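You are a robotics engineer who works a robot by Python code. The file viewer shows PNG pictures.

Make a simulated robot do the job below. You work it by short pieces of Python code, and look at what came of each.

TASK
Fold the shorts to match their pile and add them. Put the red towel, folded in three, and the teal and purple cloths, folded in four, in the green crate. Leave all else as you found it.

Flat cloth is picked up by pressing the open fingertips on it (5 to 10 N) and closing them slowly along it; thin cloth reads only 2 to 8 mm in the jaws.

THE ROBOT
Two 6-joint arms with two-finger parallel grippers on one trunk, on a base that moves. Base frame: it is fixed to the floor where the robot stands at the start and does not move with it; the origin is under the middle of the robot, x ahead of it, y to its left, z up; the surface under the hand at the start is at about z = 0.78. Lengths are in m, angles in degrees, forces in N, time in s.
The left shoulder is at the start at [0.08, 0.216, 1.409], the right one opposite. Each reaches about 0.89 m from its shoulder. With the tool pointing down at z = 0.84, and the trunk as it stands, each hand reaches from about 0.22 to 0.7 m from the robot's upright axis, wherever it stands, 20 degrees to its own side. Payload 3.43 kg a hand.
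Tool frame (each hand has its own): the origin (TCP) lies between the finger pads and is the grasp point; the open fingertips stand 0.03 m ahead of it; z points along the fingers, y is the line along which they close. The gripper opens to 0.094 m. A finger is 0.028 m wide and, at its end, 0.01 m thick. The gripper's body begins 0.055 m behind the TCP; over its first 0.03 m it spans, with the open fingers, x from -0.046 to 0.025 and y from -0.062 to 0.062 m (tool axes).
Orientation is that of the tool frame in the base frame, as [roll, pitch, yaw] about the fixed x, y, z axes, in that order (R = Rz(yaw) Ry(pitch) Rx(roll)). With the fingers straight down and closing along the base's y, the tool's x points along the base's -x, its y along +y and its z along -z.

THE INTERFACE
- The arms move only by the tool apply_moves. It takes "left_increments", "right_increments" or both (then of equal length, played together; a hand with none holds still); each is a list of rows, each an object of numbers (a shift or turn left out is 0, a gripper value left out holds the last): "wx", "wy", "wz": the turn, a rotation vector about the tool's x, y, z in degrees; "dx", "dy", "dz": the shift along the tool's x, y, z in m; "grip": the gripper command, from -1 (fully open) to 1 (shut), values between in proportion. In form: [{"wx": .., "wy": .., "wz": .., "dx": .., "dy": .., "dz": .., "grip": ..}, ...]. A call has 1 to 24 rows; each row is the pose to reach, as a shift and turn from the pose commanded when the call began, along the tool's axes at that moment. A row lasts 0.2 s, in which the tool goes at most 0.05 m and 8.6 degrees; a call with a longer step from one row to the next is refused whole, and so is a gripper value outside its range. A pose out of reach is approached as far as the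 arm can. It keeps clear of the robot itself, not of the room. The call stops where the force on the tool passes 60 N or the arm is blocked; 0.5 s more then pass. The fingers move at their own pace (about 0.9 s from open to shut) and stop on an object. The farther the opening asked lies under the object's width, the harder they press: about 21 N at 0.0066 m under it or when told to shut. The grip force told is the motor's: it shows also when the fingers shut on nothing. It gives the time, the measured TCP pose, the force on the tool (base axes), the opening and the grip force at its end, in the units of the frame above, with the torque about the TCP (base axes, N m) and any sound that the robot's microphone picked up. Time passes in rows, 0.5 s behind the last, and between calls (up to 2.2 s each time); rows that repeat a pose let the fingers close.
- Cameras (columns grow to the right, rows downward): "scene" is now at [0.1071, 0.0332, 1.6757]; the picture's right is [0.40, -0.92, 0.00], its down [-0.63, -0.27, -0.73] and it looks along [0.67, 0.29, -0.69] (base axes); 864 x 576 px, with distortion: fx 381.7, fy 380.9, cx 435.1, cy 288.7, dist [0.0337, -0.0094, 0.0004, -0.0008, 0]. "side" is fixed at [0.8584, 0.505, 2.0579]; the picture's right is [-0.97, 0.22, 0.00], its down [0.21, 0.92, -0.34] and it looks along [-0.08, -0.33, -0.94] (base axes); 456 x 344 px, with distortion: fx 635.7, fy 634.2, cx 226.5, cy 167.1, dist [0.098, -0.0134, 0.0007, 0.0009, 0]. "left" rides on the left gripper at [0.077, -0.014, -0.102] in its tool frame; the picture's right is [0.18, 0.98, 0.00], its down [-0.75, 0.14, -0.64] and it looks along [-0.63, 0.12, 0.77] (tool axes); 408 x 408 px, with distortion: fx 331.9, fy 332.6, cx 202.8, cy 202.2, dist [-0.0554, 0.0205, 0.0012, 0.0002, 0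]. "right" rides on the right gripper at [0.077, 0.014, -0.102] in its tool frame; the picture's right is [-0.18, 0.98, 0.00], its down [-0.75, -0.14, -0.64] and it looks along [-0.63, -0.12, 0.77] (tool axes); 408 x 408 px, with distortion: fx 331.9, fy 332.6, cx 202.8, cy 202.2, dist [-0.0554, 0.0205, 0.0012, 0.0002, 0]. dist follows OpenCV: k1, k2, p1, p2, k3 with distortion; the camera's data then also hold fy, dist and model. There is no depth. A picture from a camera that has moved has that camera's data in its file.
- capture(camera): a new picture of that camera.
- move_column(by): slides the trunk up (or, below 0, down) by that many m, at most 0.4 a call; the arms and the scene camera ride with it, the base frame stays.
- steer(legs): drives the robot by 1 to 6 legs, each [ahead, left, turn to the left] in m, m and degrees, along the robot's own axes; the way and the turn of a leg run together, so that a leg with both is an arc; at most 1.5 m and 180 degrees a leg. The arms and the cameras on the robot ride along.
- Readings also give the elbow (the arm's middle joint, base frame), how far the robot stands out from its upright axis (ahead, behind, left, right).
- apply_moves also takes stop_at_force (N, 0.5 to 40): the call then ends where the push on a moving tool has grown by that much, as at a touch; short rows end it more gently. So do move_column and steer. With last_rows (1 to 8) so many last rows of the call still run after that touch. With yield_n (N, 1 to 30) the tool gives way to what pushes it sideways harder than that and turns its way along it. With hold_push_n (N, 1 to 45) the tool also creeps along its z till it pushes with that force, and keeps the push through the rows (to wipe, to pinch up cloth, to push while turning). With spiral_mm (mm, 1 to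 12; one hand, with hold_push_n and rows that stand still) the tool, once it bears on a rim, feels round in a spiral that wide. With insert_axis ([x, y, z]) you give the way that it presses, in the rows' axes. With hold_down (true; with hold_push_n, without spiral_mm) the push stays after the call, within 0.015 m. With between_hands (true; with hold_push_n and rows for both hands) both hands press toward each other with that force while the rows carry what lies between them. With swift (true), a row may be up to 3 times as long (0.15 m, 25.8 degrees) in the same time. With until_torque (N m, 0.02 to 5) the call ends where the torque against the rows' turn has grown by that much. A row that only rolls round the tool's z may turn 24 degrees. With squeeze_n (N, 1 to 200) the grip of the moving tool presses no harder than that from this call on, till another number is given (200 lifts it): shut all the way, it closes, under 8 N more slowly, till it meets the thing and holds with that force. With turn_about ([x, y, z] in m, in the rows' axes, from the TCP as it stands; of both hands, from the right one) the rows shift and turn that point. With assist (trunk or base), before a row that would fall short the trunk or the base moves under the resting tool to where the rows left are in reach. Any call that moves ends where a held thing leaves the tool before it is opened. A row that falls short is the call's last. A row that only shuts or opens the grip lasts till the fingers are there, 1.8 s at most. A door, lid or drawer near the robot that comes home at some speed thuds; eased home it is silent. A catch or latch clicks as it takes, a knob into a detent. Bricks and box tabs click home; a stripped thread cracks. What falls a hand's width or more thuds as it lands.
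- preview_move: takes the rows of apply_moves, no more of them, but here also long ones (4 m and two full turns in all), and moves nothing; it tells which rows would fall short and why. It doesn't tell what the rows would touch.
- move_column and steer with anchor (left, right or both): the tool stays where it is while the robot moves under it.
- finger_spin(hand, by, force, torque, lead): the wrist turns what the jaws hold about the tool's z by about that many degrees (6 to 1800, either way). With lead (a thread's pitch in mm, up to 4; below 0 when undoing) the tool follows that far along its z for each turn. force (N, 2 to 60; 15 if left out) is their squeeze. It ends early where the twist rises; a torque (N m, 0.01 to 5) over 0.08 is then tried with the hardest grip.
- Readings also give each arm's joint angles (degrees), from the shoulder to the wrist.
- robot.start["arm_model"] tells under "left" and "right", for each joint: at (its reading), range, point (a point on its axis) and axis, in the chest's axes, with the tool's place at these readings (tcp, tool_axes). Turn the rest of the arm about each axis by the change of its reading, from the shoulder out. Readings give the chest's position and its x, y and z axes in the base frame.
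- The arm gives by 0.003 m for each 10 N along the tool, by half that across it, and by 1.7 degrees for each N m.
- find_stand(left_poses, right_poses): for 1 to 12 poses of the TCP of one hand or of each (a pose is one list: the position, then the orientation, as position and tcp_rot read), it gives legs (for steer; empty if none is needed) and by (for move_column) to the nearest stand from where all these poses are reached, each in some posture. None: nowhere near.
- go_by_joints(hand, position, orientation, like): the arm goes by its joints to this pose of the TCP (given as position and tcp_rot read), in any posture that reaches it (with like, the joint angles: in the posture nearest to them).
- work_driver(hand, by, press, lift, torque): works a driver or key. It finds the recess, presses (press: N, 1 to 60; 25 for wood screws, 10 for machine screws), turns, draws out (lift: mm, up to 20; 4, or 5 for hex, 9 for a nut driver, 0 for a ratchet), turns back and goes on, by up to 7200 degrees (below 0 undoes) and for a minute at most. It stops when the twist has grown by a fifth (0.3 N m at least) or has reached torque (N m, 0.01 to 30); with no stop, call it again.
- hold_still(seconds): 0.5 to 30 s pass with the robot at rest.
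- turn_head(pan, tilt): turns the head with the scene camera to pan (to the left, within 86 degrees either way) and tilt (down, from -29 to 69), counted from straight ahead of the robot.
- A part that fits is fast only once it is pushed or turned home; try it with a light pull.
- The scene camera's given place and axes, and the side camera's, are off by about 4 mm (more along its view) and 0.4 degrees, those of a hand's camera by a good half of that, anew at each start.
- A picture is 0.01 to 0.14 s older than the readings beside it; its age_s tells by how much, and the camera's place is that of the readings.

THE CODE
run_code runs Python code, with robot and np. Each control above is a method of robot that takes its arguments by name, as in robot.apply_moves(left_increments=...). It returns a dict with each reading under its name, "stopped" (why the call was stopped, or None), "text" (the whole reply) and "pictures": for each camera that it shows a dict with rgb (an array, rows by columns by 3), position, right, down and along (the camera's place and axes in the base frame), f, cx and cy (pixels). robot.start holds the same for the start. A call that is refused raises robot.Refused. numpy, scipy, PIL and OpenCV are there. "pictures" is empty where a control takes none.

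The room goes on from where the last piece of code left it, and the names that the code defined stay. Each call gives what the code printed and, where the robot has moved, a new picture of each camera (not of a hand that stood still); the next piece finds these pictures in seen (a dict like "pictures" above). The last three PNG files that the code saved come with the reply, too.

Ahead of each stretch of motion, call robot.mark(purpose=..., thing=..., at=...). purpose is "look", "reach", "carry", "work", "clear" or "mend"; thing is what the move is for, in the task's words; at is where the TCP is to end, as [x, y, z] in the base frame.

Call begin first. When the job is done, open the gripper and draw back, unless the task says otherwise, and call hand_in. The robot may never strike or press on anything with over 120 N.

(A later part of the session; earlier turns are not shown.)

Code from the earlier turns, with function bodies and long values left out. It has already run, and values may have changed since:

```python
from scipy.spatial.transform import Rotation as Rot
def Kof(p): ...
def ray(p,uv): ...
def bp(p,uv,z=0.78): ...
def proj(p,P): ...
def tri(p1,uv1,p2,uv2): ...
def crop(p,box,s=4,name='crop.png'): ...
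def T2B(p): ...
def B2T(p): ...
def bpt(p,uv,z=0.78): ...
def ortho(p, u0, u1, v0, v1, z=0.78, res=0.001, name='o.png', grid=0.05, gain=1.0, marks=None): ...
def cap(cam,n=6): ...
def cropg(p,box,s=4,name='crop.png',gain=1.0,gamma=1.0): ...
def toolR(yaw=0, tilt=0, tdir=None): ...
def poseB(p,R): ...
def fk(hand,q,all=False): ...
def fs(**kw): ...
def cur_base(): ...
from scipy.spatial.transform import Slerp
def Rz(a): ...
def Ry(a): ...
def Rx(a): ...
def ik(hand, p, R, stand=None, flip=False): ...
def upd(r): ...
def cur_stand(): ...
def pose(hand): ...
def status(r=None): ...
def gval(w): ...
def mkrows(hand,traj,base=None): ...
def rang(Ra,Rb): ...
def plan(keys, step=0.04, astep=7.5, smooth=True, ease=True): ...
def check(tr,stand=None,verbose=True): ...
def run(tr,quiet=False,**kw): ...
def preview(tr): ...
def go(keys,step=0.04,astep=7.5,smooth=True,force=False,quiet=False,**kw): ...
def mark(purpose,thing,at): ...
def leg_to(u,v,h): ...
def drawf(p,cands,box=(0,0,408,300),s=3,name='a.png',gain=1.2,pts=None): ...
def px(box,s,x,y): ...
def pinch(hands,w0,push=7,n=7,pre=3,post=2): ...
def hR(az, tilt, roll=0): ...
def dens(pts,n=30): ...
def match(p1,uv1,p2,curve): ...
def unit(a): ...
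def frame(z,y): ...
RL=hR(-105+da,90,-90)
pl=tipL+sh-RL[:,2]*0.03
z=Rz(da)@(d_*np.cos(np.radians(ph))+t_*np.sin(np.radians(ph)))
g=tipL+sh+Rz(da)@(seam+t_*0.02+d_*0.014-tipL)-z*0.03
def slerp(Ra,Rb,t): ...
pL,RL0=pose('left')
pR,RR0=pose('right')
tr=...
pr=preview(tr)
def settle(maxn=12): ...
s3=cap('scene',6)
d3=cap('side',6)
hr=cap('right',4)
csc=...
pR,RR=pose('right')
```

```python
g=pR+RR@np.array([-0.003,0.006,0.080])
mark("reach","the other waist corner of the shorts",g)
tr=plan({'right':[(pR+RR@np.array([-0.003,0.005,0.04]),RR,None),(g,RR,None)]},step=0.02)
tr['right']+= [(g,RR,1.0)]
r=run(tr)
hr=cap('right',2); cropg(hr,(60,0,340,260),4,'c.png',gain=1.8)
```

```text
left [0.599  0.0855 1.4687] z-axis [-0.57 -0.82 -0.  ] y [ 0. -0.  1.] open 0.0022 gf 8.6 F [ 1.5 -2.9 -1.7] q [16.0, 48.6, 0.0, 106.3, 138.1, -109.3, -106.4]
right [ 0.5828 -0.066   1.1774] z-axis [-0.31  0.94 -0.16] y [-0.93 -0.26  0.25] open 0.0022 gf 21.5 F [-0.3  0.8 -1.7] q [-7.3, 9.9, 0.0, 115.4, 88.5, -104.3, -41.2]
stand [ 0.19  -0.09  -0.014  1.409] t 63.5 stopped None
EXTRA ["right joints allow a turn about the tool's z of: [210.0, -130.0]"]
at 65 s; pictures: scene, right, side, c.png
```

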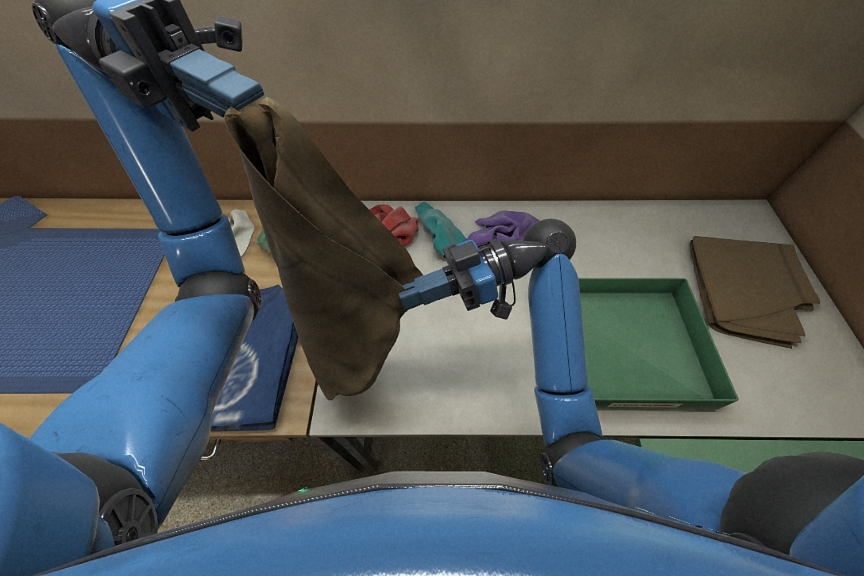

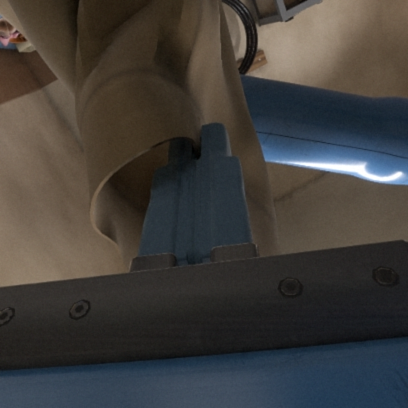

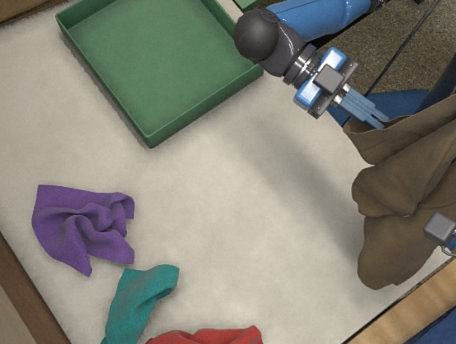

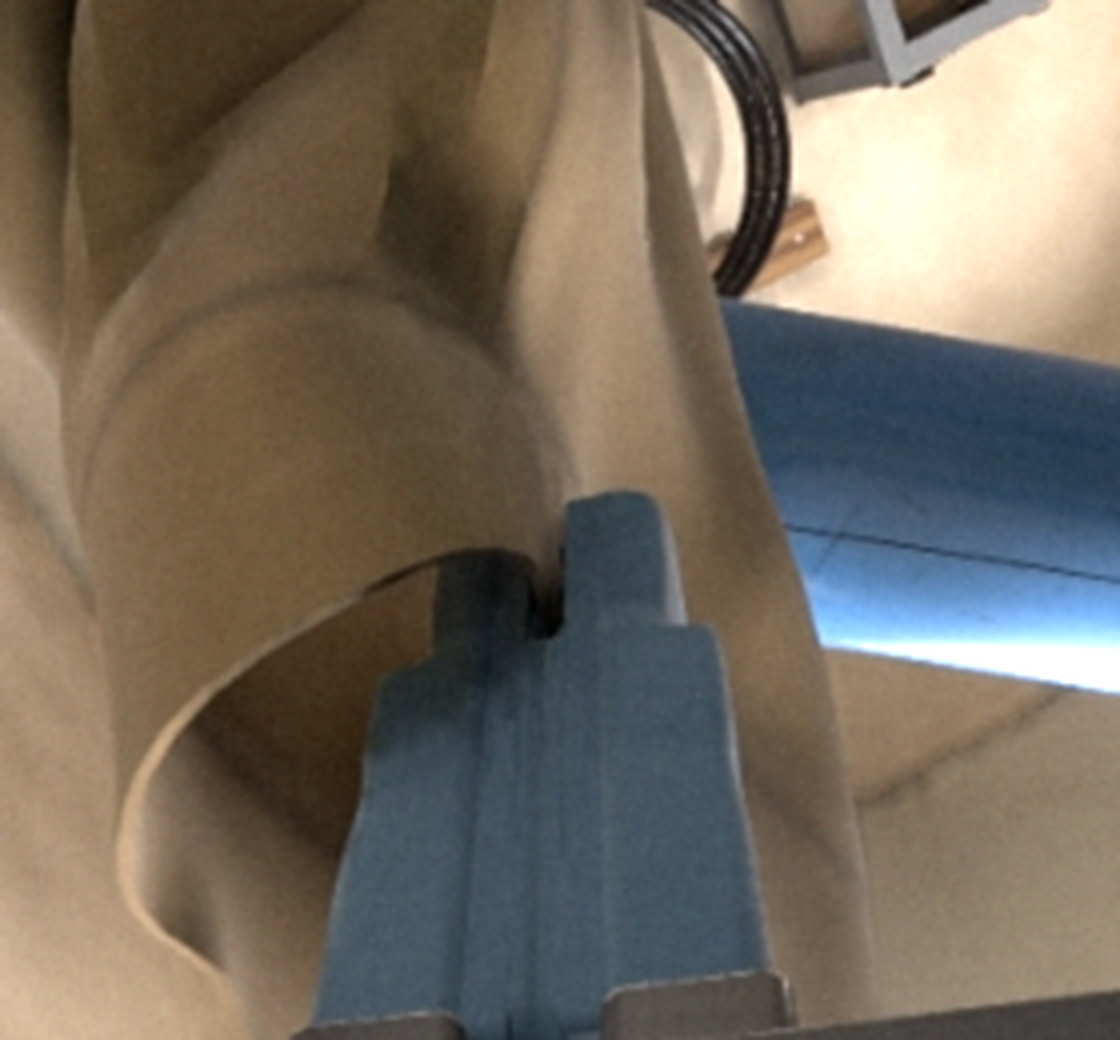

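```python
def tip(h): p,R=pose(h); return p+R[:,2]*0.03
def tk(t,R,g=None): return (np.array(t,float)-R[:,2]*0.03,R,g)
def lean(R,a): return R@Ry(a)   # turn about the closing axis
tl0,tr0=tip('left'),tip('right'); RL0=pose('left')[1]; RR0=pose('right')[1]
RL1=lean(toolR(-90,65,0),-8); RR1=lean(toolR(90,65,0),-18)
print(RL1[:,2],RR1[:,2])
c0=(tl0+tr0)/2; e0=tl0-tr0; L0=np.linalg.norm(e0); c1=np.array([0.78,-0.06,1.33]); e1=np.array([0,1.,0]); Lw=0.325
keys={'left':[],'right':[]}
for s in [0.25,0.5,0.75,1.0]:
    ang=np.arccos(unit(e0)@e1); e=unit(np.sin((1-s)*ang)*unit(e0)+np.sin(s*ang)*e1); c=c0+(c1-c0)*s; L=L0+(Lw-L0)*s**2
    keys['left'].append(tk(c+e*L/2,slerp(RL0,RL1,s),1.0)); keys['right'].append(tk(c-e*L/2,slerp(RR0,RR1,s),1.0))
mark("work","the shorts: spread them by the waist",keys['right'][-1][0])
tr=plan(keys,step=0.025,astep=6)
print(check(tr)); pr=preview(tr)
if 'short' not in pr['text']:
    run(tr)
```

```text
[ 0.89748766 -0.1391731  -0.41850537] [ 0.86194993  0.30901699 -0.40193385]
left rows 20 min margin 5.2 at 17 q [  10.   33.    0.  142.   27. -108.  -87.] max dq 12 elbow zmin 1.12
right rows 20 min margin -1.2 at 11 q [   4.   26.    0.  136.   52. -116.  -59.] max dq 5 elbow zmin 1.06
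False
every row is in reach
left [0.7532 0.1056 1.3429] z-axis [ 0.9  -0.14 -0.42] y [0.42 0.   0.91] open 0.0022 gf 8.3 F [-1.2 -2.6 -1.5] q [1.7, 31.3, 0.0, 141.0, 9.9, -107.0, -87.6]
right [ 0.754  -0.2317  1.3417] z-axis [ 0.86  0.31 -0.4 ] y [-0.42  0.   -0.91] open 0.0022 gf 20.8 F [ 1.5  1.2 -2.7] q [-2.1, 30.9, 0.0, 139.4, 16.6, -104.4, -84.7]
stand [ 0.19  -0.091 -0.014  1.409] t 69.0 stopped None
EXTRA ["left joints allow a turn about the tool's z of: [80.0, -260.0]", "right joints allow a turn about the tool's z of: [250.0, -80.0]"]
at 69 s; pictures: scene, right, left, side
```

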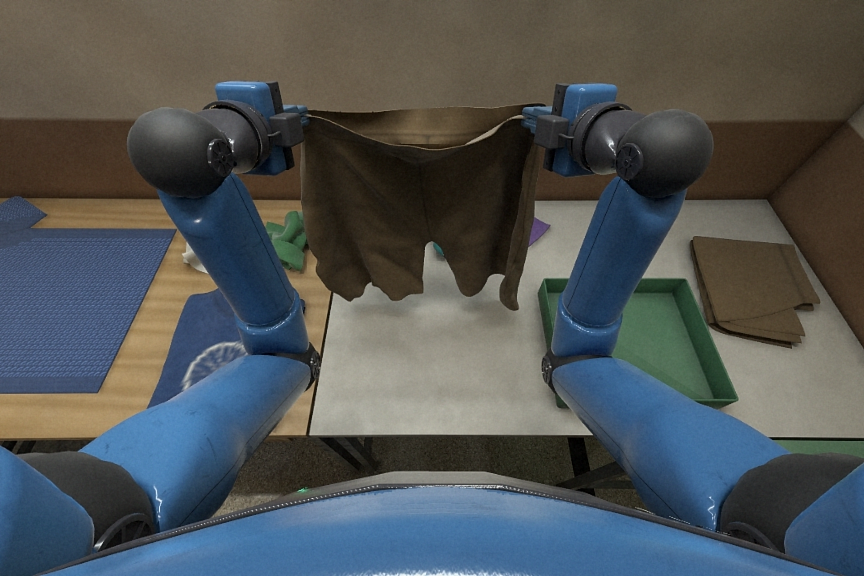

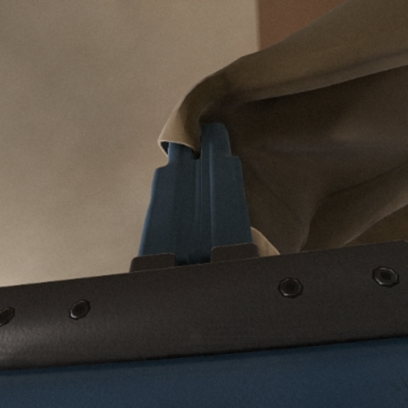

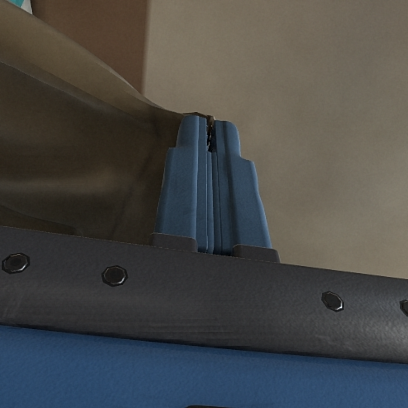

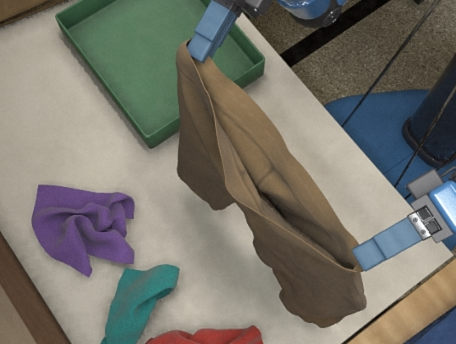

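```python
settle(); cap('side',4)
s3=cap('scene',6); d3=cap('side',6); hl=cap('left',3)
cropg(s3,(280,80,570,330),4.4,'a.png',gain=2.2)
cropg(d3,(150,20,400,344),3.6,'b.png',gain=1.5)
cropg(hl,(0,0,300,240),4,'c.png',gain=2.2,gamma=0.8)
```

```text
at 74 s; pictures: a.png, b.png, c.png
```

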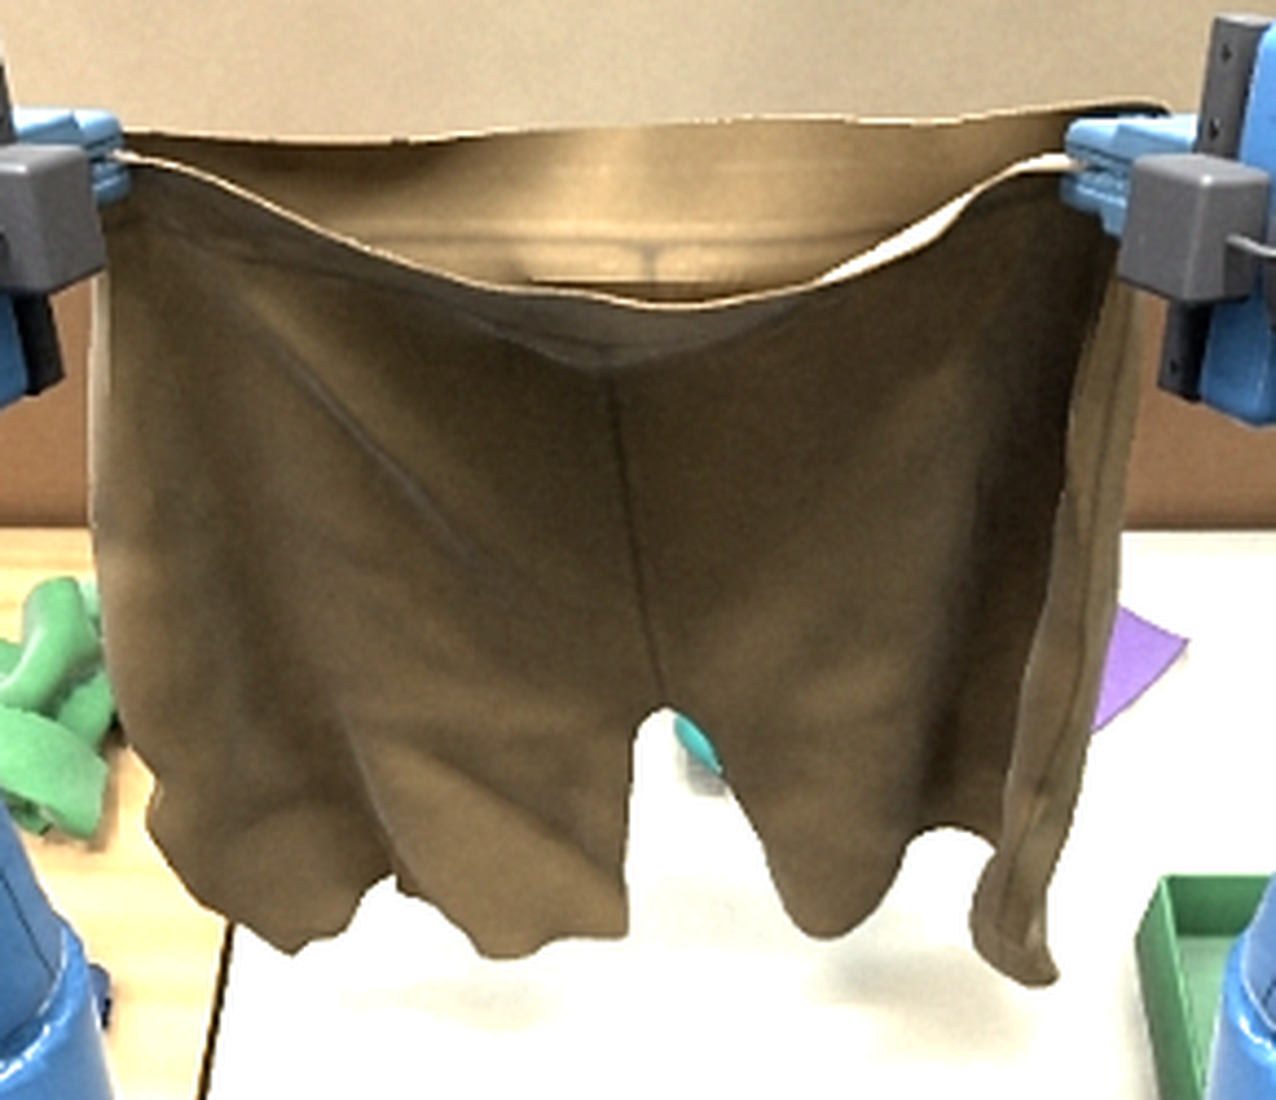

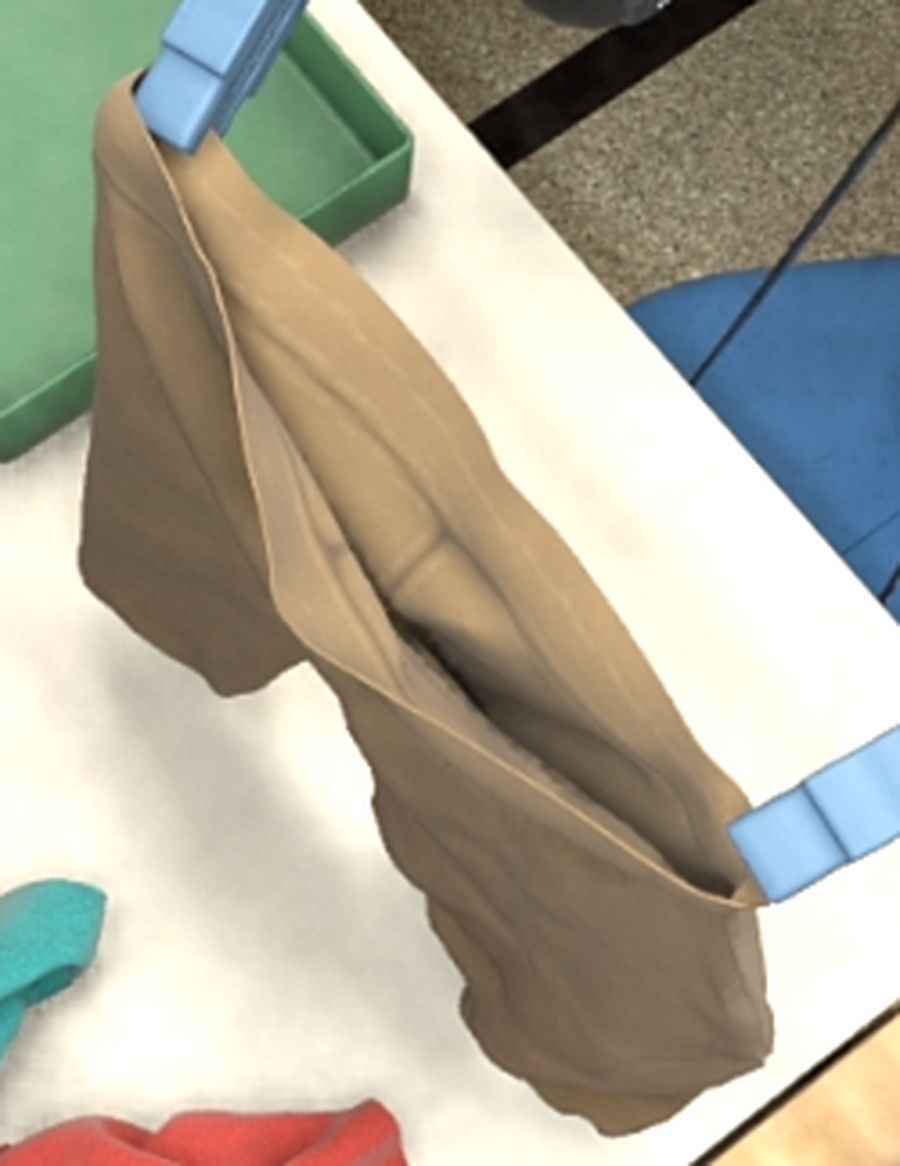

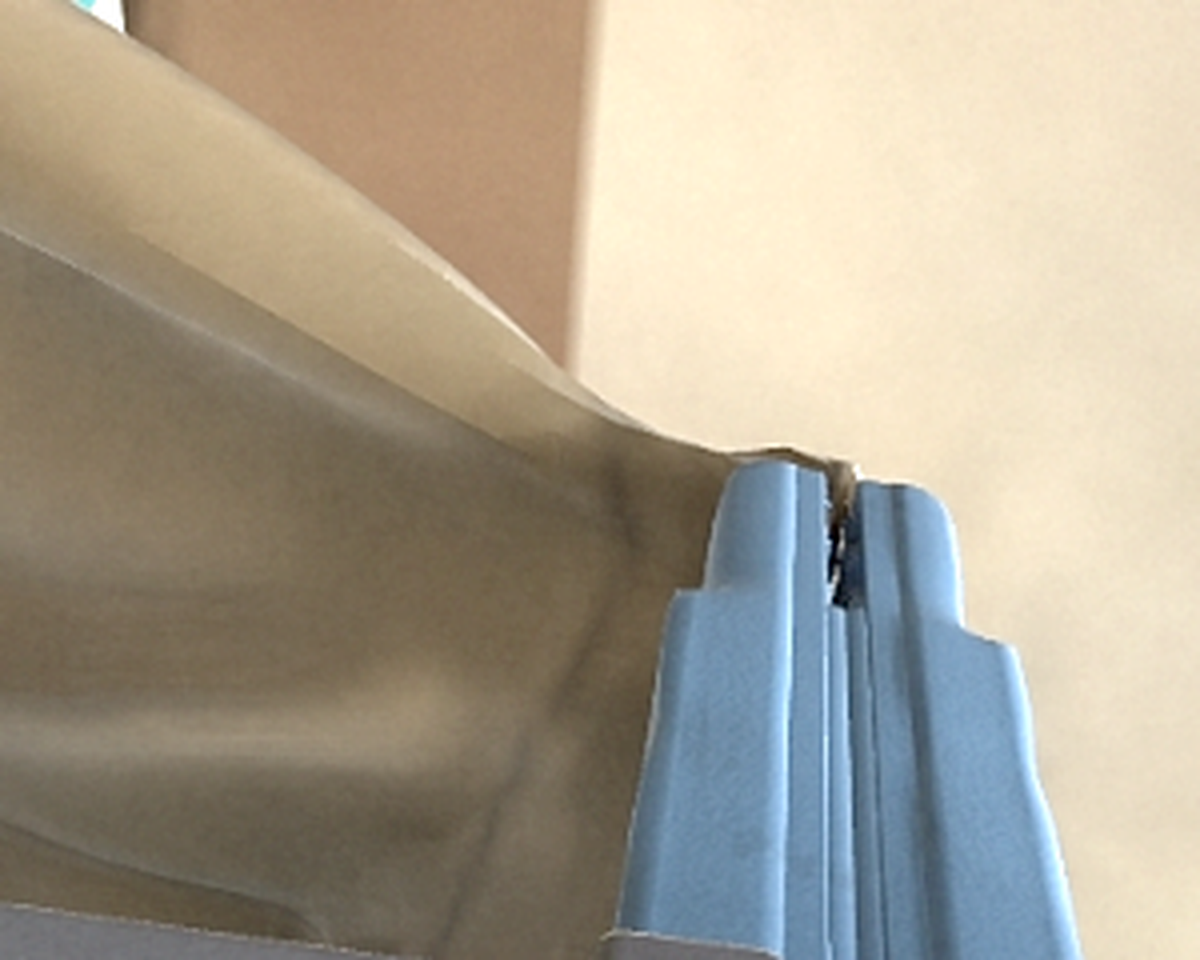

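```python
b1=(280,80); b2=(150,20)
near_sc=[(120,155),(170,170),(260,208),(370,255),(490,287),(600,298),(680,307),(770,298),(850,265),(930,222),(1010,175),(1065,160)]
near_sd=dens([px(b2,3.6,*q) for q in [(200,125),(250,190),(330,250),(420,345),(470,410),(500,470),(570,550),(630,640),(690,740),(745,800),(735,840)]])
pts=[]
for q in near_sc:
    m=match(s3,px(b1,4.4,*q),d3,near_sd); print(q,m); pts.append(m[0][0])
pts=np.array(pts); print('near arc',np.linalg.norm(np.diff(pts,axis=0),axis=1).sum(),'chord',np.linalg.norm(pts[0]-pts[-1]))
far_sc=[(125,135),(240,135),(380,141),(520,130),(680,122),(820,118),(950,122),(1060,110),(1150,102)]
far_sd=dens([px(b2,3.6,*q) for q in [(135,75),(140,120),(180,210),(215,280),(235,370),(250,480),(275,590),(310,650),(400,700),(500,760),(600,830),(700,890),(745,906),(770,900)]])
pts=[]
for q in far_sc:
    m=match(s3,px(b1,4.4,*q),d3,far_sd); print(q,m); pts.append(m[0][0])
pts=np.array(pts); print('far arc',np.linalg.norm(np.diff(pts,axis=0),axis=1).sum(),'chord',np.linalg.norm(pts[0]-pts[-1]))
def bpu(p,uv,u):
    d=B2T(ray(p,uv)[0]); o=B2T(p['position']); return o+d*(u-o[0])/d[0]
for q in [(665,705),(628,935),(295,950),(830,938),(1050,985),(950,828)]:
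    print(q,[bpu(s3,px(b1,4.4,*q),u).round(3).tolist() for u in [0.74,0.78,0.82]])
```

```text
(120, 155) [([0.771, 0.085, 1.336], np.float64(0.0))]
(170, 170) [([0.768, 0.07, 1.333], np.float64(0.0001))]
(260, 208) [([0.763, 0.043, 1.323], np.float64(0.0004))]
(370, 255) [([0.756, 0.01, 1.312], np.float64(0.0004))]
(490, 287) [([0.75, -0.028, 1.304], np.float64(0.0004))]
(600, 298) [([0.75, -0.063, 1.3], np.float64(0.0))]
(680, 307) [([0.745, -0.089, 1.301], np.float64(0.0008))]
(770, 298) [([0.745, -0.118, 1.304], np.float64(0.0003))]
(850, 265) [([0.75, -0.143, 1.313], np.float64(0.0001))]
(930, 222) [([0.758, -0.168, 1.323], np.float64(0.0008))]
(1010, 175) [([0.767, -0.192, 1.333], np.float64(0.0008))]
(1065, 160) [([0.768, -0.209, 1.337], np.float64(0.0003))]
near arc 0.3105984071970482 chord 0.2940170063108595
(125, 135) [([0.797, 0.091, 1.325], np.float64(0.0004))]
(240, 135) [([0.809, 0.057, 1.318], np.float64(0.0003))]
(380, 141) [([0.821, 0.013, 1.309], np.float64(0.0003))]
(520, 130) [([0.838, -0.033, 1.301], np.float64(0.0004))]
(680, 122) [([0.834, -0.089, 1.307], np.float64(0.0007))]
(820, 118) [([0.812, -0.135, 1.323], np.float64(0.0003))]
(950, 122) [([0.796, -0.176, 1.332], np.float64(0.0006))]
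(1060, 110) [([0.79, -0.209, 1.339], np.float64(0.0004))]
(1150, 102) [([0.784, -0.235, 1.346], np.float64(0.0))]
far arc 0.34958032599055655 chord 0.32693424415316297
(665, 705) [[0.74, -0.082, 1.107], [0.78, -0.081, 1.058], [0.82, -0.081, 1.009]]
(628, 935) [[0.74, -0.061, 0.922], [0.78, -0.059, 0.857], [0.82, -0.056, 0.792]]
(295, 950) [[0.74, 0.112, 0.907], [0.78, 0.13, 0.841], [0.82, 0.148, 0.774]]
(830, 938) [[0.74, -0.165, 0.919], [0.78, -0.172, 0.854], [0.82, -0.178, 0.788]]
(1050, 985) [[0.74, -0.287, 0.871], [0.78, -0.304, 0.801], [0.82, -0.322, 0.731]]
(950, 828) [[0.74, -0.214, 1.017], [0.78, -0.225, 0.961], [0.82, -0.236, 0.904]]
at 74 s; pictures: none, as the robot has not moved
```

```python
vc=-0.055; Lw=0.339
def two(u,z,tilt,L=Lw,vc=vc,g=1.0,ll=-8,lr=-16):
    return tk([u-0.003,vc+L/2,z],lean(toolR(-90,tilt,0),ll),g), tk([u+0.003,vc-L/2,z],lean(toolR(90,tilt,0),lr),g)
def keys2(lst): return {'left':[a for a,b in lst],'right':[b for a,b in lst]}
st=(0.02,-0.055,0,1.409)
path=[(0.955,1.31,80),(0.93,1.275,78),(0.86,1.215,72),(0.65,1.01,55),(0.48,0.84,42),(0.44,0.797,40)]
for u,z,t in path:
    a,b=two(u,z,t); print(u,z,ik('left',a[0],a[1],st)[0].round(0),round(ik('left',a[0],a[1],st)[1]),ik('right',b[0],b[1],st)[0].round(0),round(ik('right',b[0],b[1],st)[1]))
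mark("work","the shorts: lay them flat",two(0.44,0.797,40)[1][0])
r=upd(robot.steer(legs=[leg_to(*st[:3])],anchor='both')); status()
```

```text
0.955 1.31 [ -1.  57.   0.  60.  11. -37. -99.] 58 [   2.   59.    0.   54.   30.  -38. -115.] 52
0.93 1.275 [ -1.  50.   0.  68.  10. -41. -98.] 66 [   2.   52.    0.   63.   28.  -41. -112.] 60
0.86 1.215 [ -1.  37.   0.  86.   9. -51. -95.] 61 [   2.   39.    0.   82.   23.  -52. -105.] 63
0.65 1.01 [ -2.   2.   0. 112.   7. -59. -93.] 35 [   3.    4.    0.  109.   21.  -60. -103.] 38
0.48 0.84 [ -3. -21.   0. 110.   8. -47. -93.] 37 [   5.  -19.    0.  107.   25.  -50. -110.] 40
0.44 0.797 [ -4. -25.   0. 105.   8. -40. -93.] 41 [   5.  -23.    0.  103.   28.  -45. -115.] 43
left [0.752  0.1051 1.3426] z-axis [ 0.9  -0.14 -0.42] y [0.42 0.   0.91] open 0.0022 gf 7.7 F [-0.1 -4.1 -2.3] q [-3.2, 43.8, 0.0, 105.9, 5.2, -84.5, -89.0]
right [ 0.7522 -0.2324  1.3423] z-axis [ 0.86  0.31 -0.4 ] y [-0.42  0.   -0.91] open 0.0022 gf 21.3 F [ 2.   0.9 -3. ] q [3.0, 44.1, 0.0, 104.0, 20.8, -83.9, -93.5]
stand [ 0.019 -0.054 -0.125  1.409] t 78.5 stopped None
at 79 s; pictures: scene, side
```

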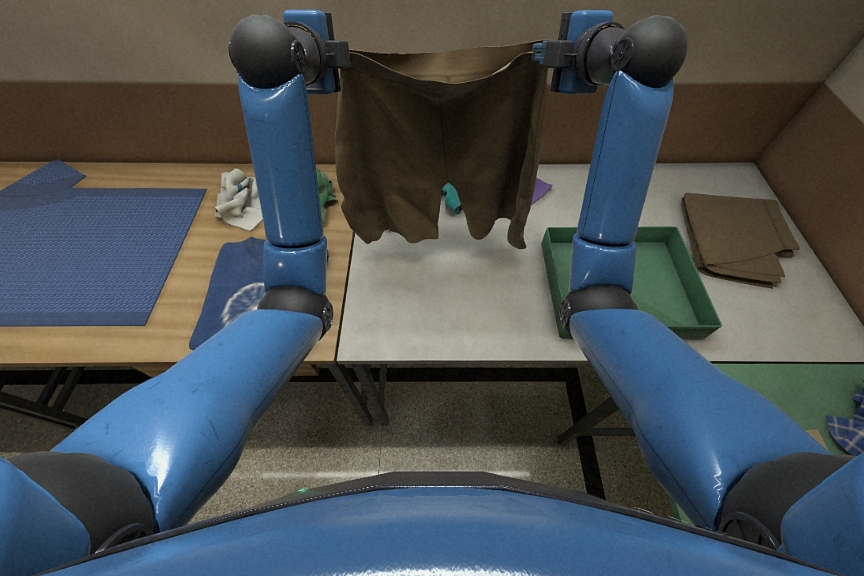

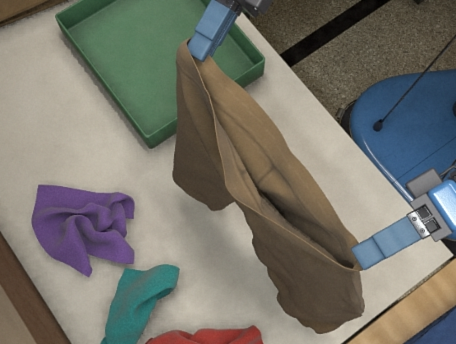

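```python
s_floor=cap('scene',4)
lst=[two(0.87,1.345,74,L=0.336),two(0.955,1.33,80),two(0.935,1.285,78),two(0.86,1.215,72),two(0.70,1.06,59)]
tr=plan(keys2(lst),step=0.025,astep=6)
print(check(tr)); pr=preview(tr)
if 'short' not in pr['text']:
    run(tr)
    s3=cap('scene',4); d3=cap('side',4)
    cropg(s3,(300,130,590,380),4.4,'a.png',gain=1.8)
    cropg(d3,(60,20,456,344),3,'b.png',gain=1.4)
```

```text
left rows 24 min margin 33.3 at 0 q [ -3.  44.   0. 104.   6. -82. -89.] max dq 9 elbow zmin 1.06
right rows 24 min margin 33.9 at 0 q [  3.  45.   0. 101.  21. -81. -94.] max dq 10 elbow zmin 1.06
True
every row is in reach
left [0.6711 0.1187 1.0757] z-axis [ 0.85 -0.14 -0.51] y [ 0.52 -0.    0.86] open 0.0022 gf 8.6 F [ 0.9 -1.9 -2.1] q [-1.9, 10.5, 0.0, 108.5, 7.2, -60.0, -92.8]
right [ 0.6782 -0.2329  1.0746] z-axis [ 0.82  0.27 -0.49] y [-0.52  0.   -0.86] open 0.0022 gf 21.2 F [ 3.2  0.5 -1.6] q [2.5, 12.1, 0.0, 105.4, 20.9, -60.5, -101.9]
stand [ 0.019 -0.054 -0.125  1.409] t 85.2 stopped None
EXTRA ["left joints allow a turn about the tool's z of: [80.0, -260.0]", "right joints allow a turn about the tool's z of: [270.0, -70.0]"]
at 86 s; pictures: scene, right, left, side, a.png, b.png
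```

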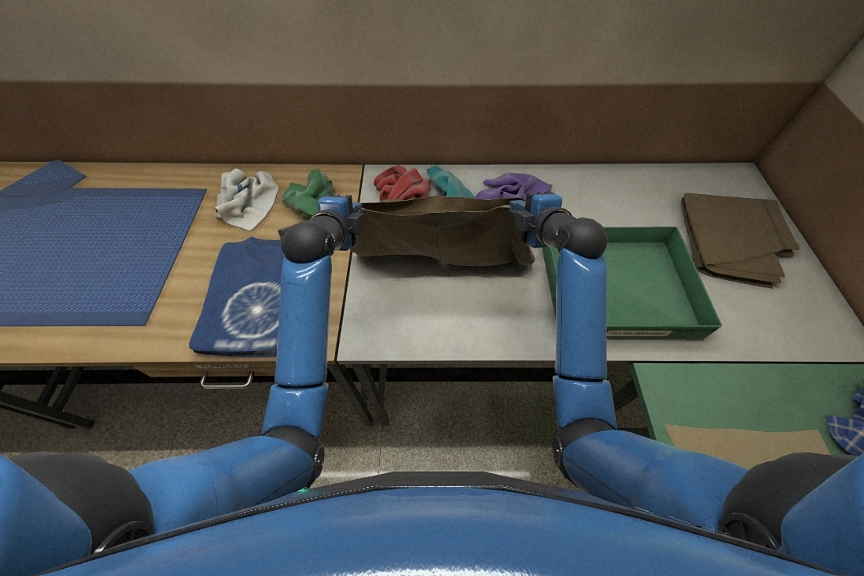

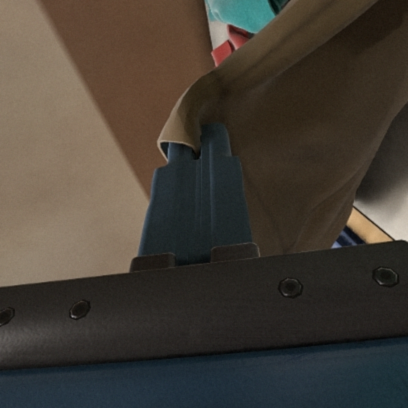

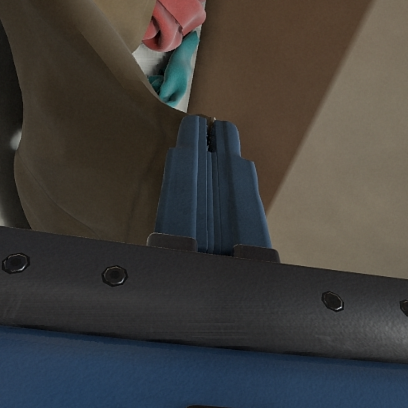

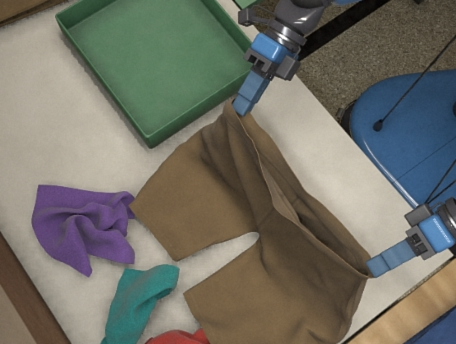

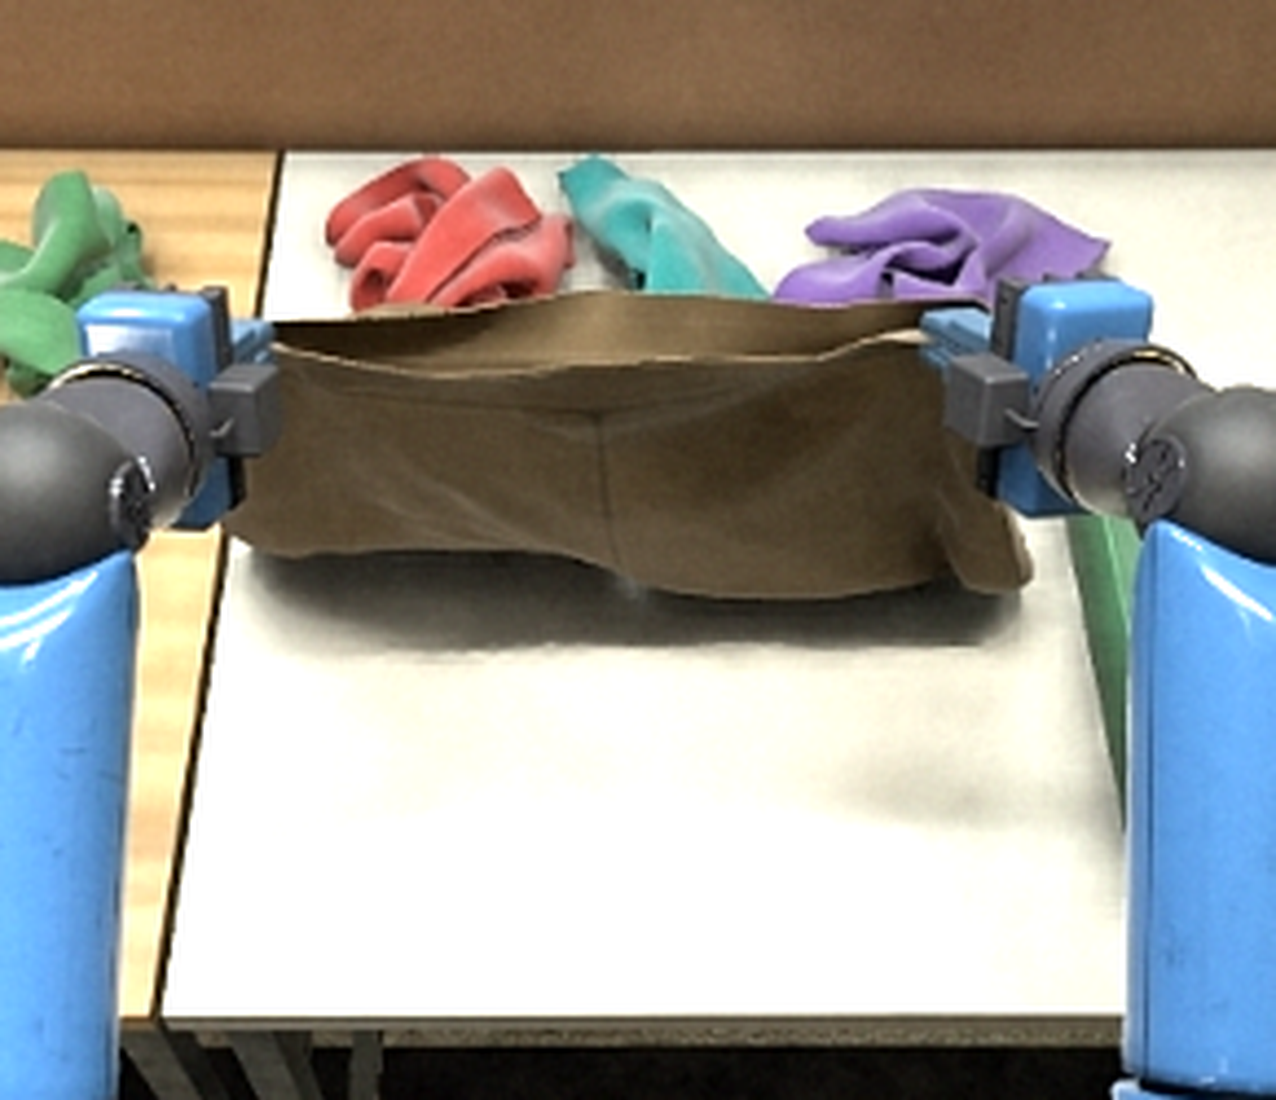

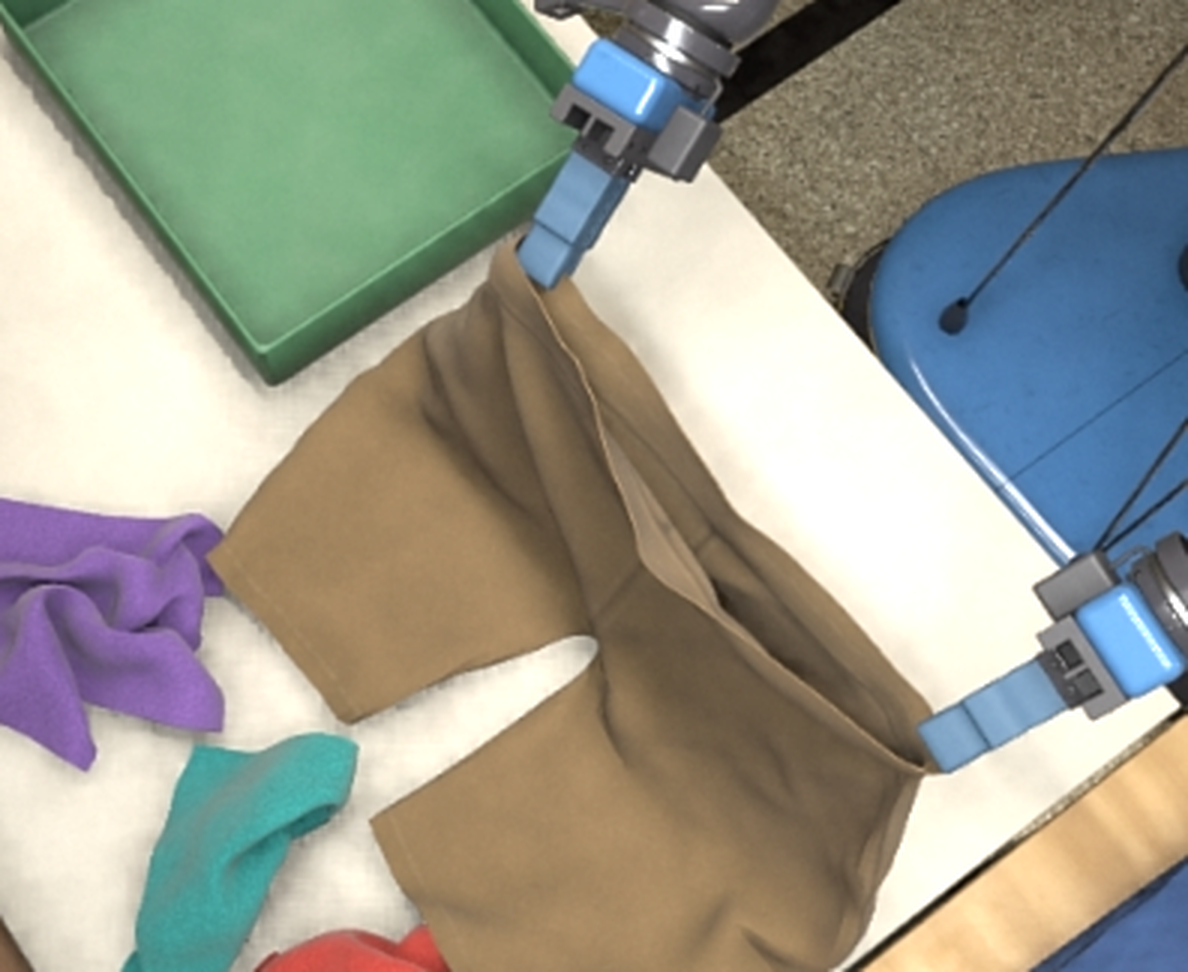

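```python
ortho(d3,0.5,1.05,-0.42,0.28,z=0.785,res=0.0006,name='a.png',grid=0.05,gain=1.3)
hr=cap('right',3); hl=cap('left',3)
cropg(s3,(470,190,570,290),10,'b.png',gain=2.4)
```

```text
at 86 s; pictures: a.png, b.png
```

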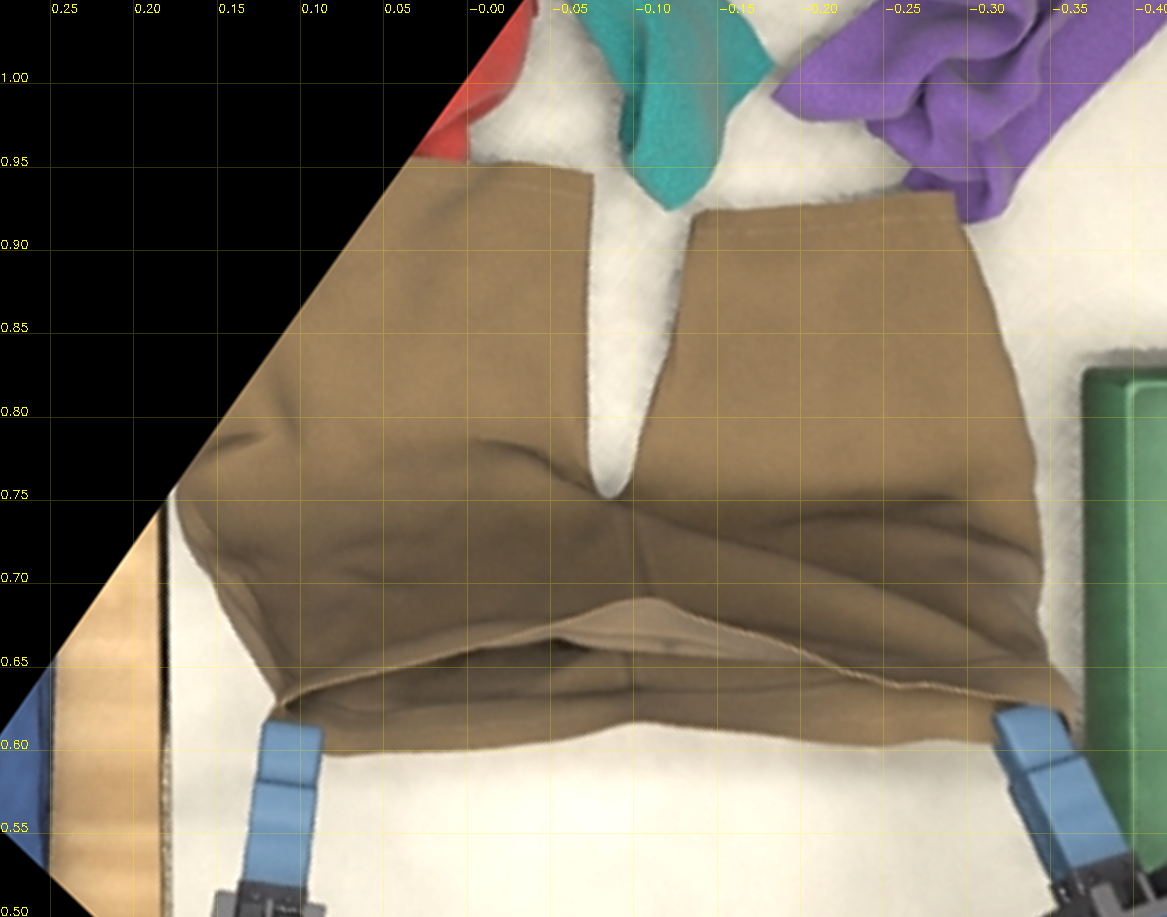

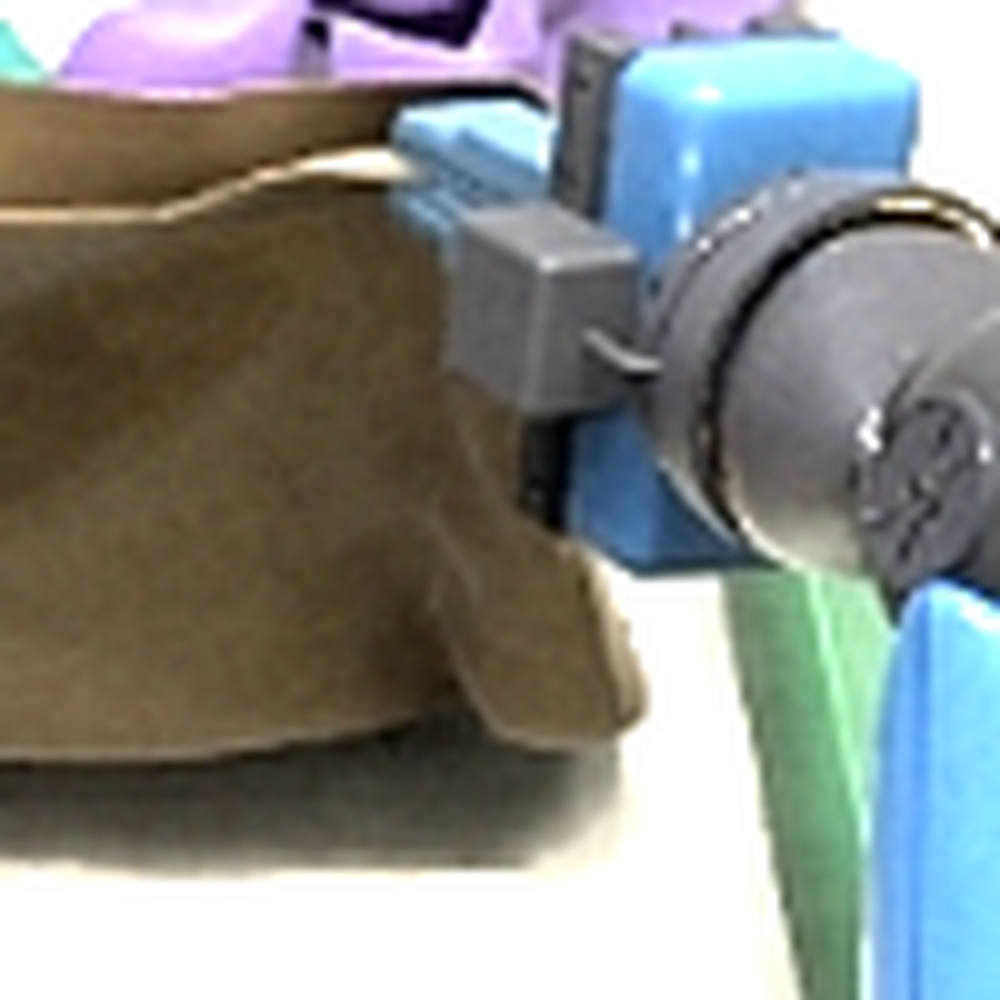

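```python
def two(u,z,tilt,L=Lw,vc=vc,g=1.0,ll=-8,lr=-16,dz=0,du=0):
    Lh=np.sqrt(L*L-dz*dz-du*du); a=np.degrees(np.arcsin(dz/L))*0.6
    return (tk([u-0.003+du/2,vc+Lh/2,z+dz/2],Rx(a)@lean(toolR(-90,tilt,0),ll),g), tk([u+0.003-du/2,vc-Lh/2,z-dz/2],Rx(a)@lean(toolR(90,tilt,0),lr),g))
mark("mend","the shorts: free the tucked right leg",two(0.89,1.36,62)[1][0])
lst=[two(0.82,1.20,64,dz=0.02,vc=-0.06),two(0.88,1.30,62,dz=0.05,vc=-0.08),two(0.89,1.365,60,dz=0.06,vc=-0.10)]
tr=plan(keys2(lst),step=0.028,astep=6)
print(check(tr)); pr=preview(tr)
if 'short' not in pr['text']:
    run(tr); cap('side',6)
    s3=cap('scene',4); d3=cap('side',4)
    cropg(s3,(310,0,600,280),4,'a.png',gain=2.0)
    cropg(d3,(40,40,400,344),3.3,'b.png',gain=1.4)
```

```text
left rows 15 min margin 37.0 at 14 q [ -7.  68.   0.  70.  -1. -78. -91.] max dq 5 elbow zmin 1.06
right rows 15 min margin 42.7 at 0 q [   2.   14.    0.  104.   21.  -61. -102.] max dq 4 elbow zmin 1.07
True
every row is in reach
left [0.8616 0.0704 1.4099] z-axis [ 0.86 -0.08 -0.51] y [ 0.5  -0.09  0.86] open 0.0022 gf 7.6 F [ 1.2 -3.6 -2.2] q [-7.1, 67.6, 0.0, 70.1, -1.4, -78.1, -91.1]
right [ 0.8675 -0.2754  1.3485] z-axis [ 0.83  0.33 -0.45] y [-0.5   0.09 -0.86] open 0.0022 gf 21.3 F [ 2.  1. -3.] q [6.8, 61.0, 0.0, 68.8, 26.6, -71.6, -97.1]
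stand [ 0.019 -0.054 -0.125  1.409] t 90.1 stopped None
EXTRA ["left joints allow a turn about the tool's z of: [80.0, -260.0]", "right joints allow a turn about the tool's z of: [270.0, -70.0]"]
at 97 s; pictures: scene, right, left, side, a.png, b.png
```

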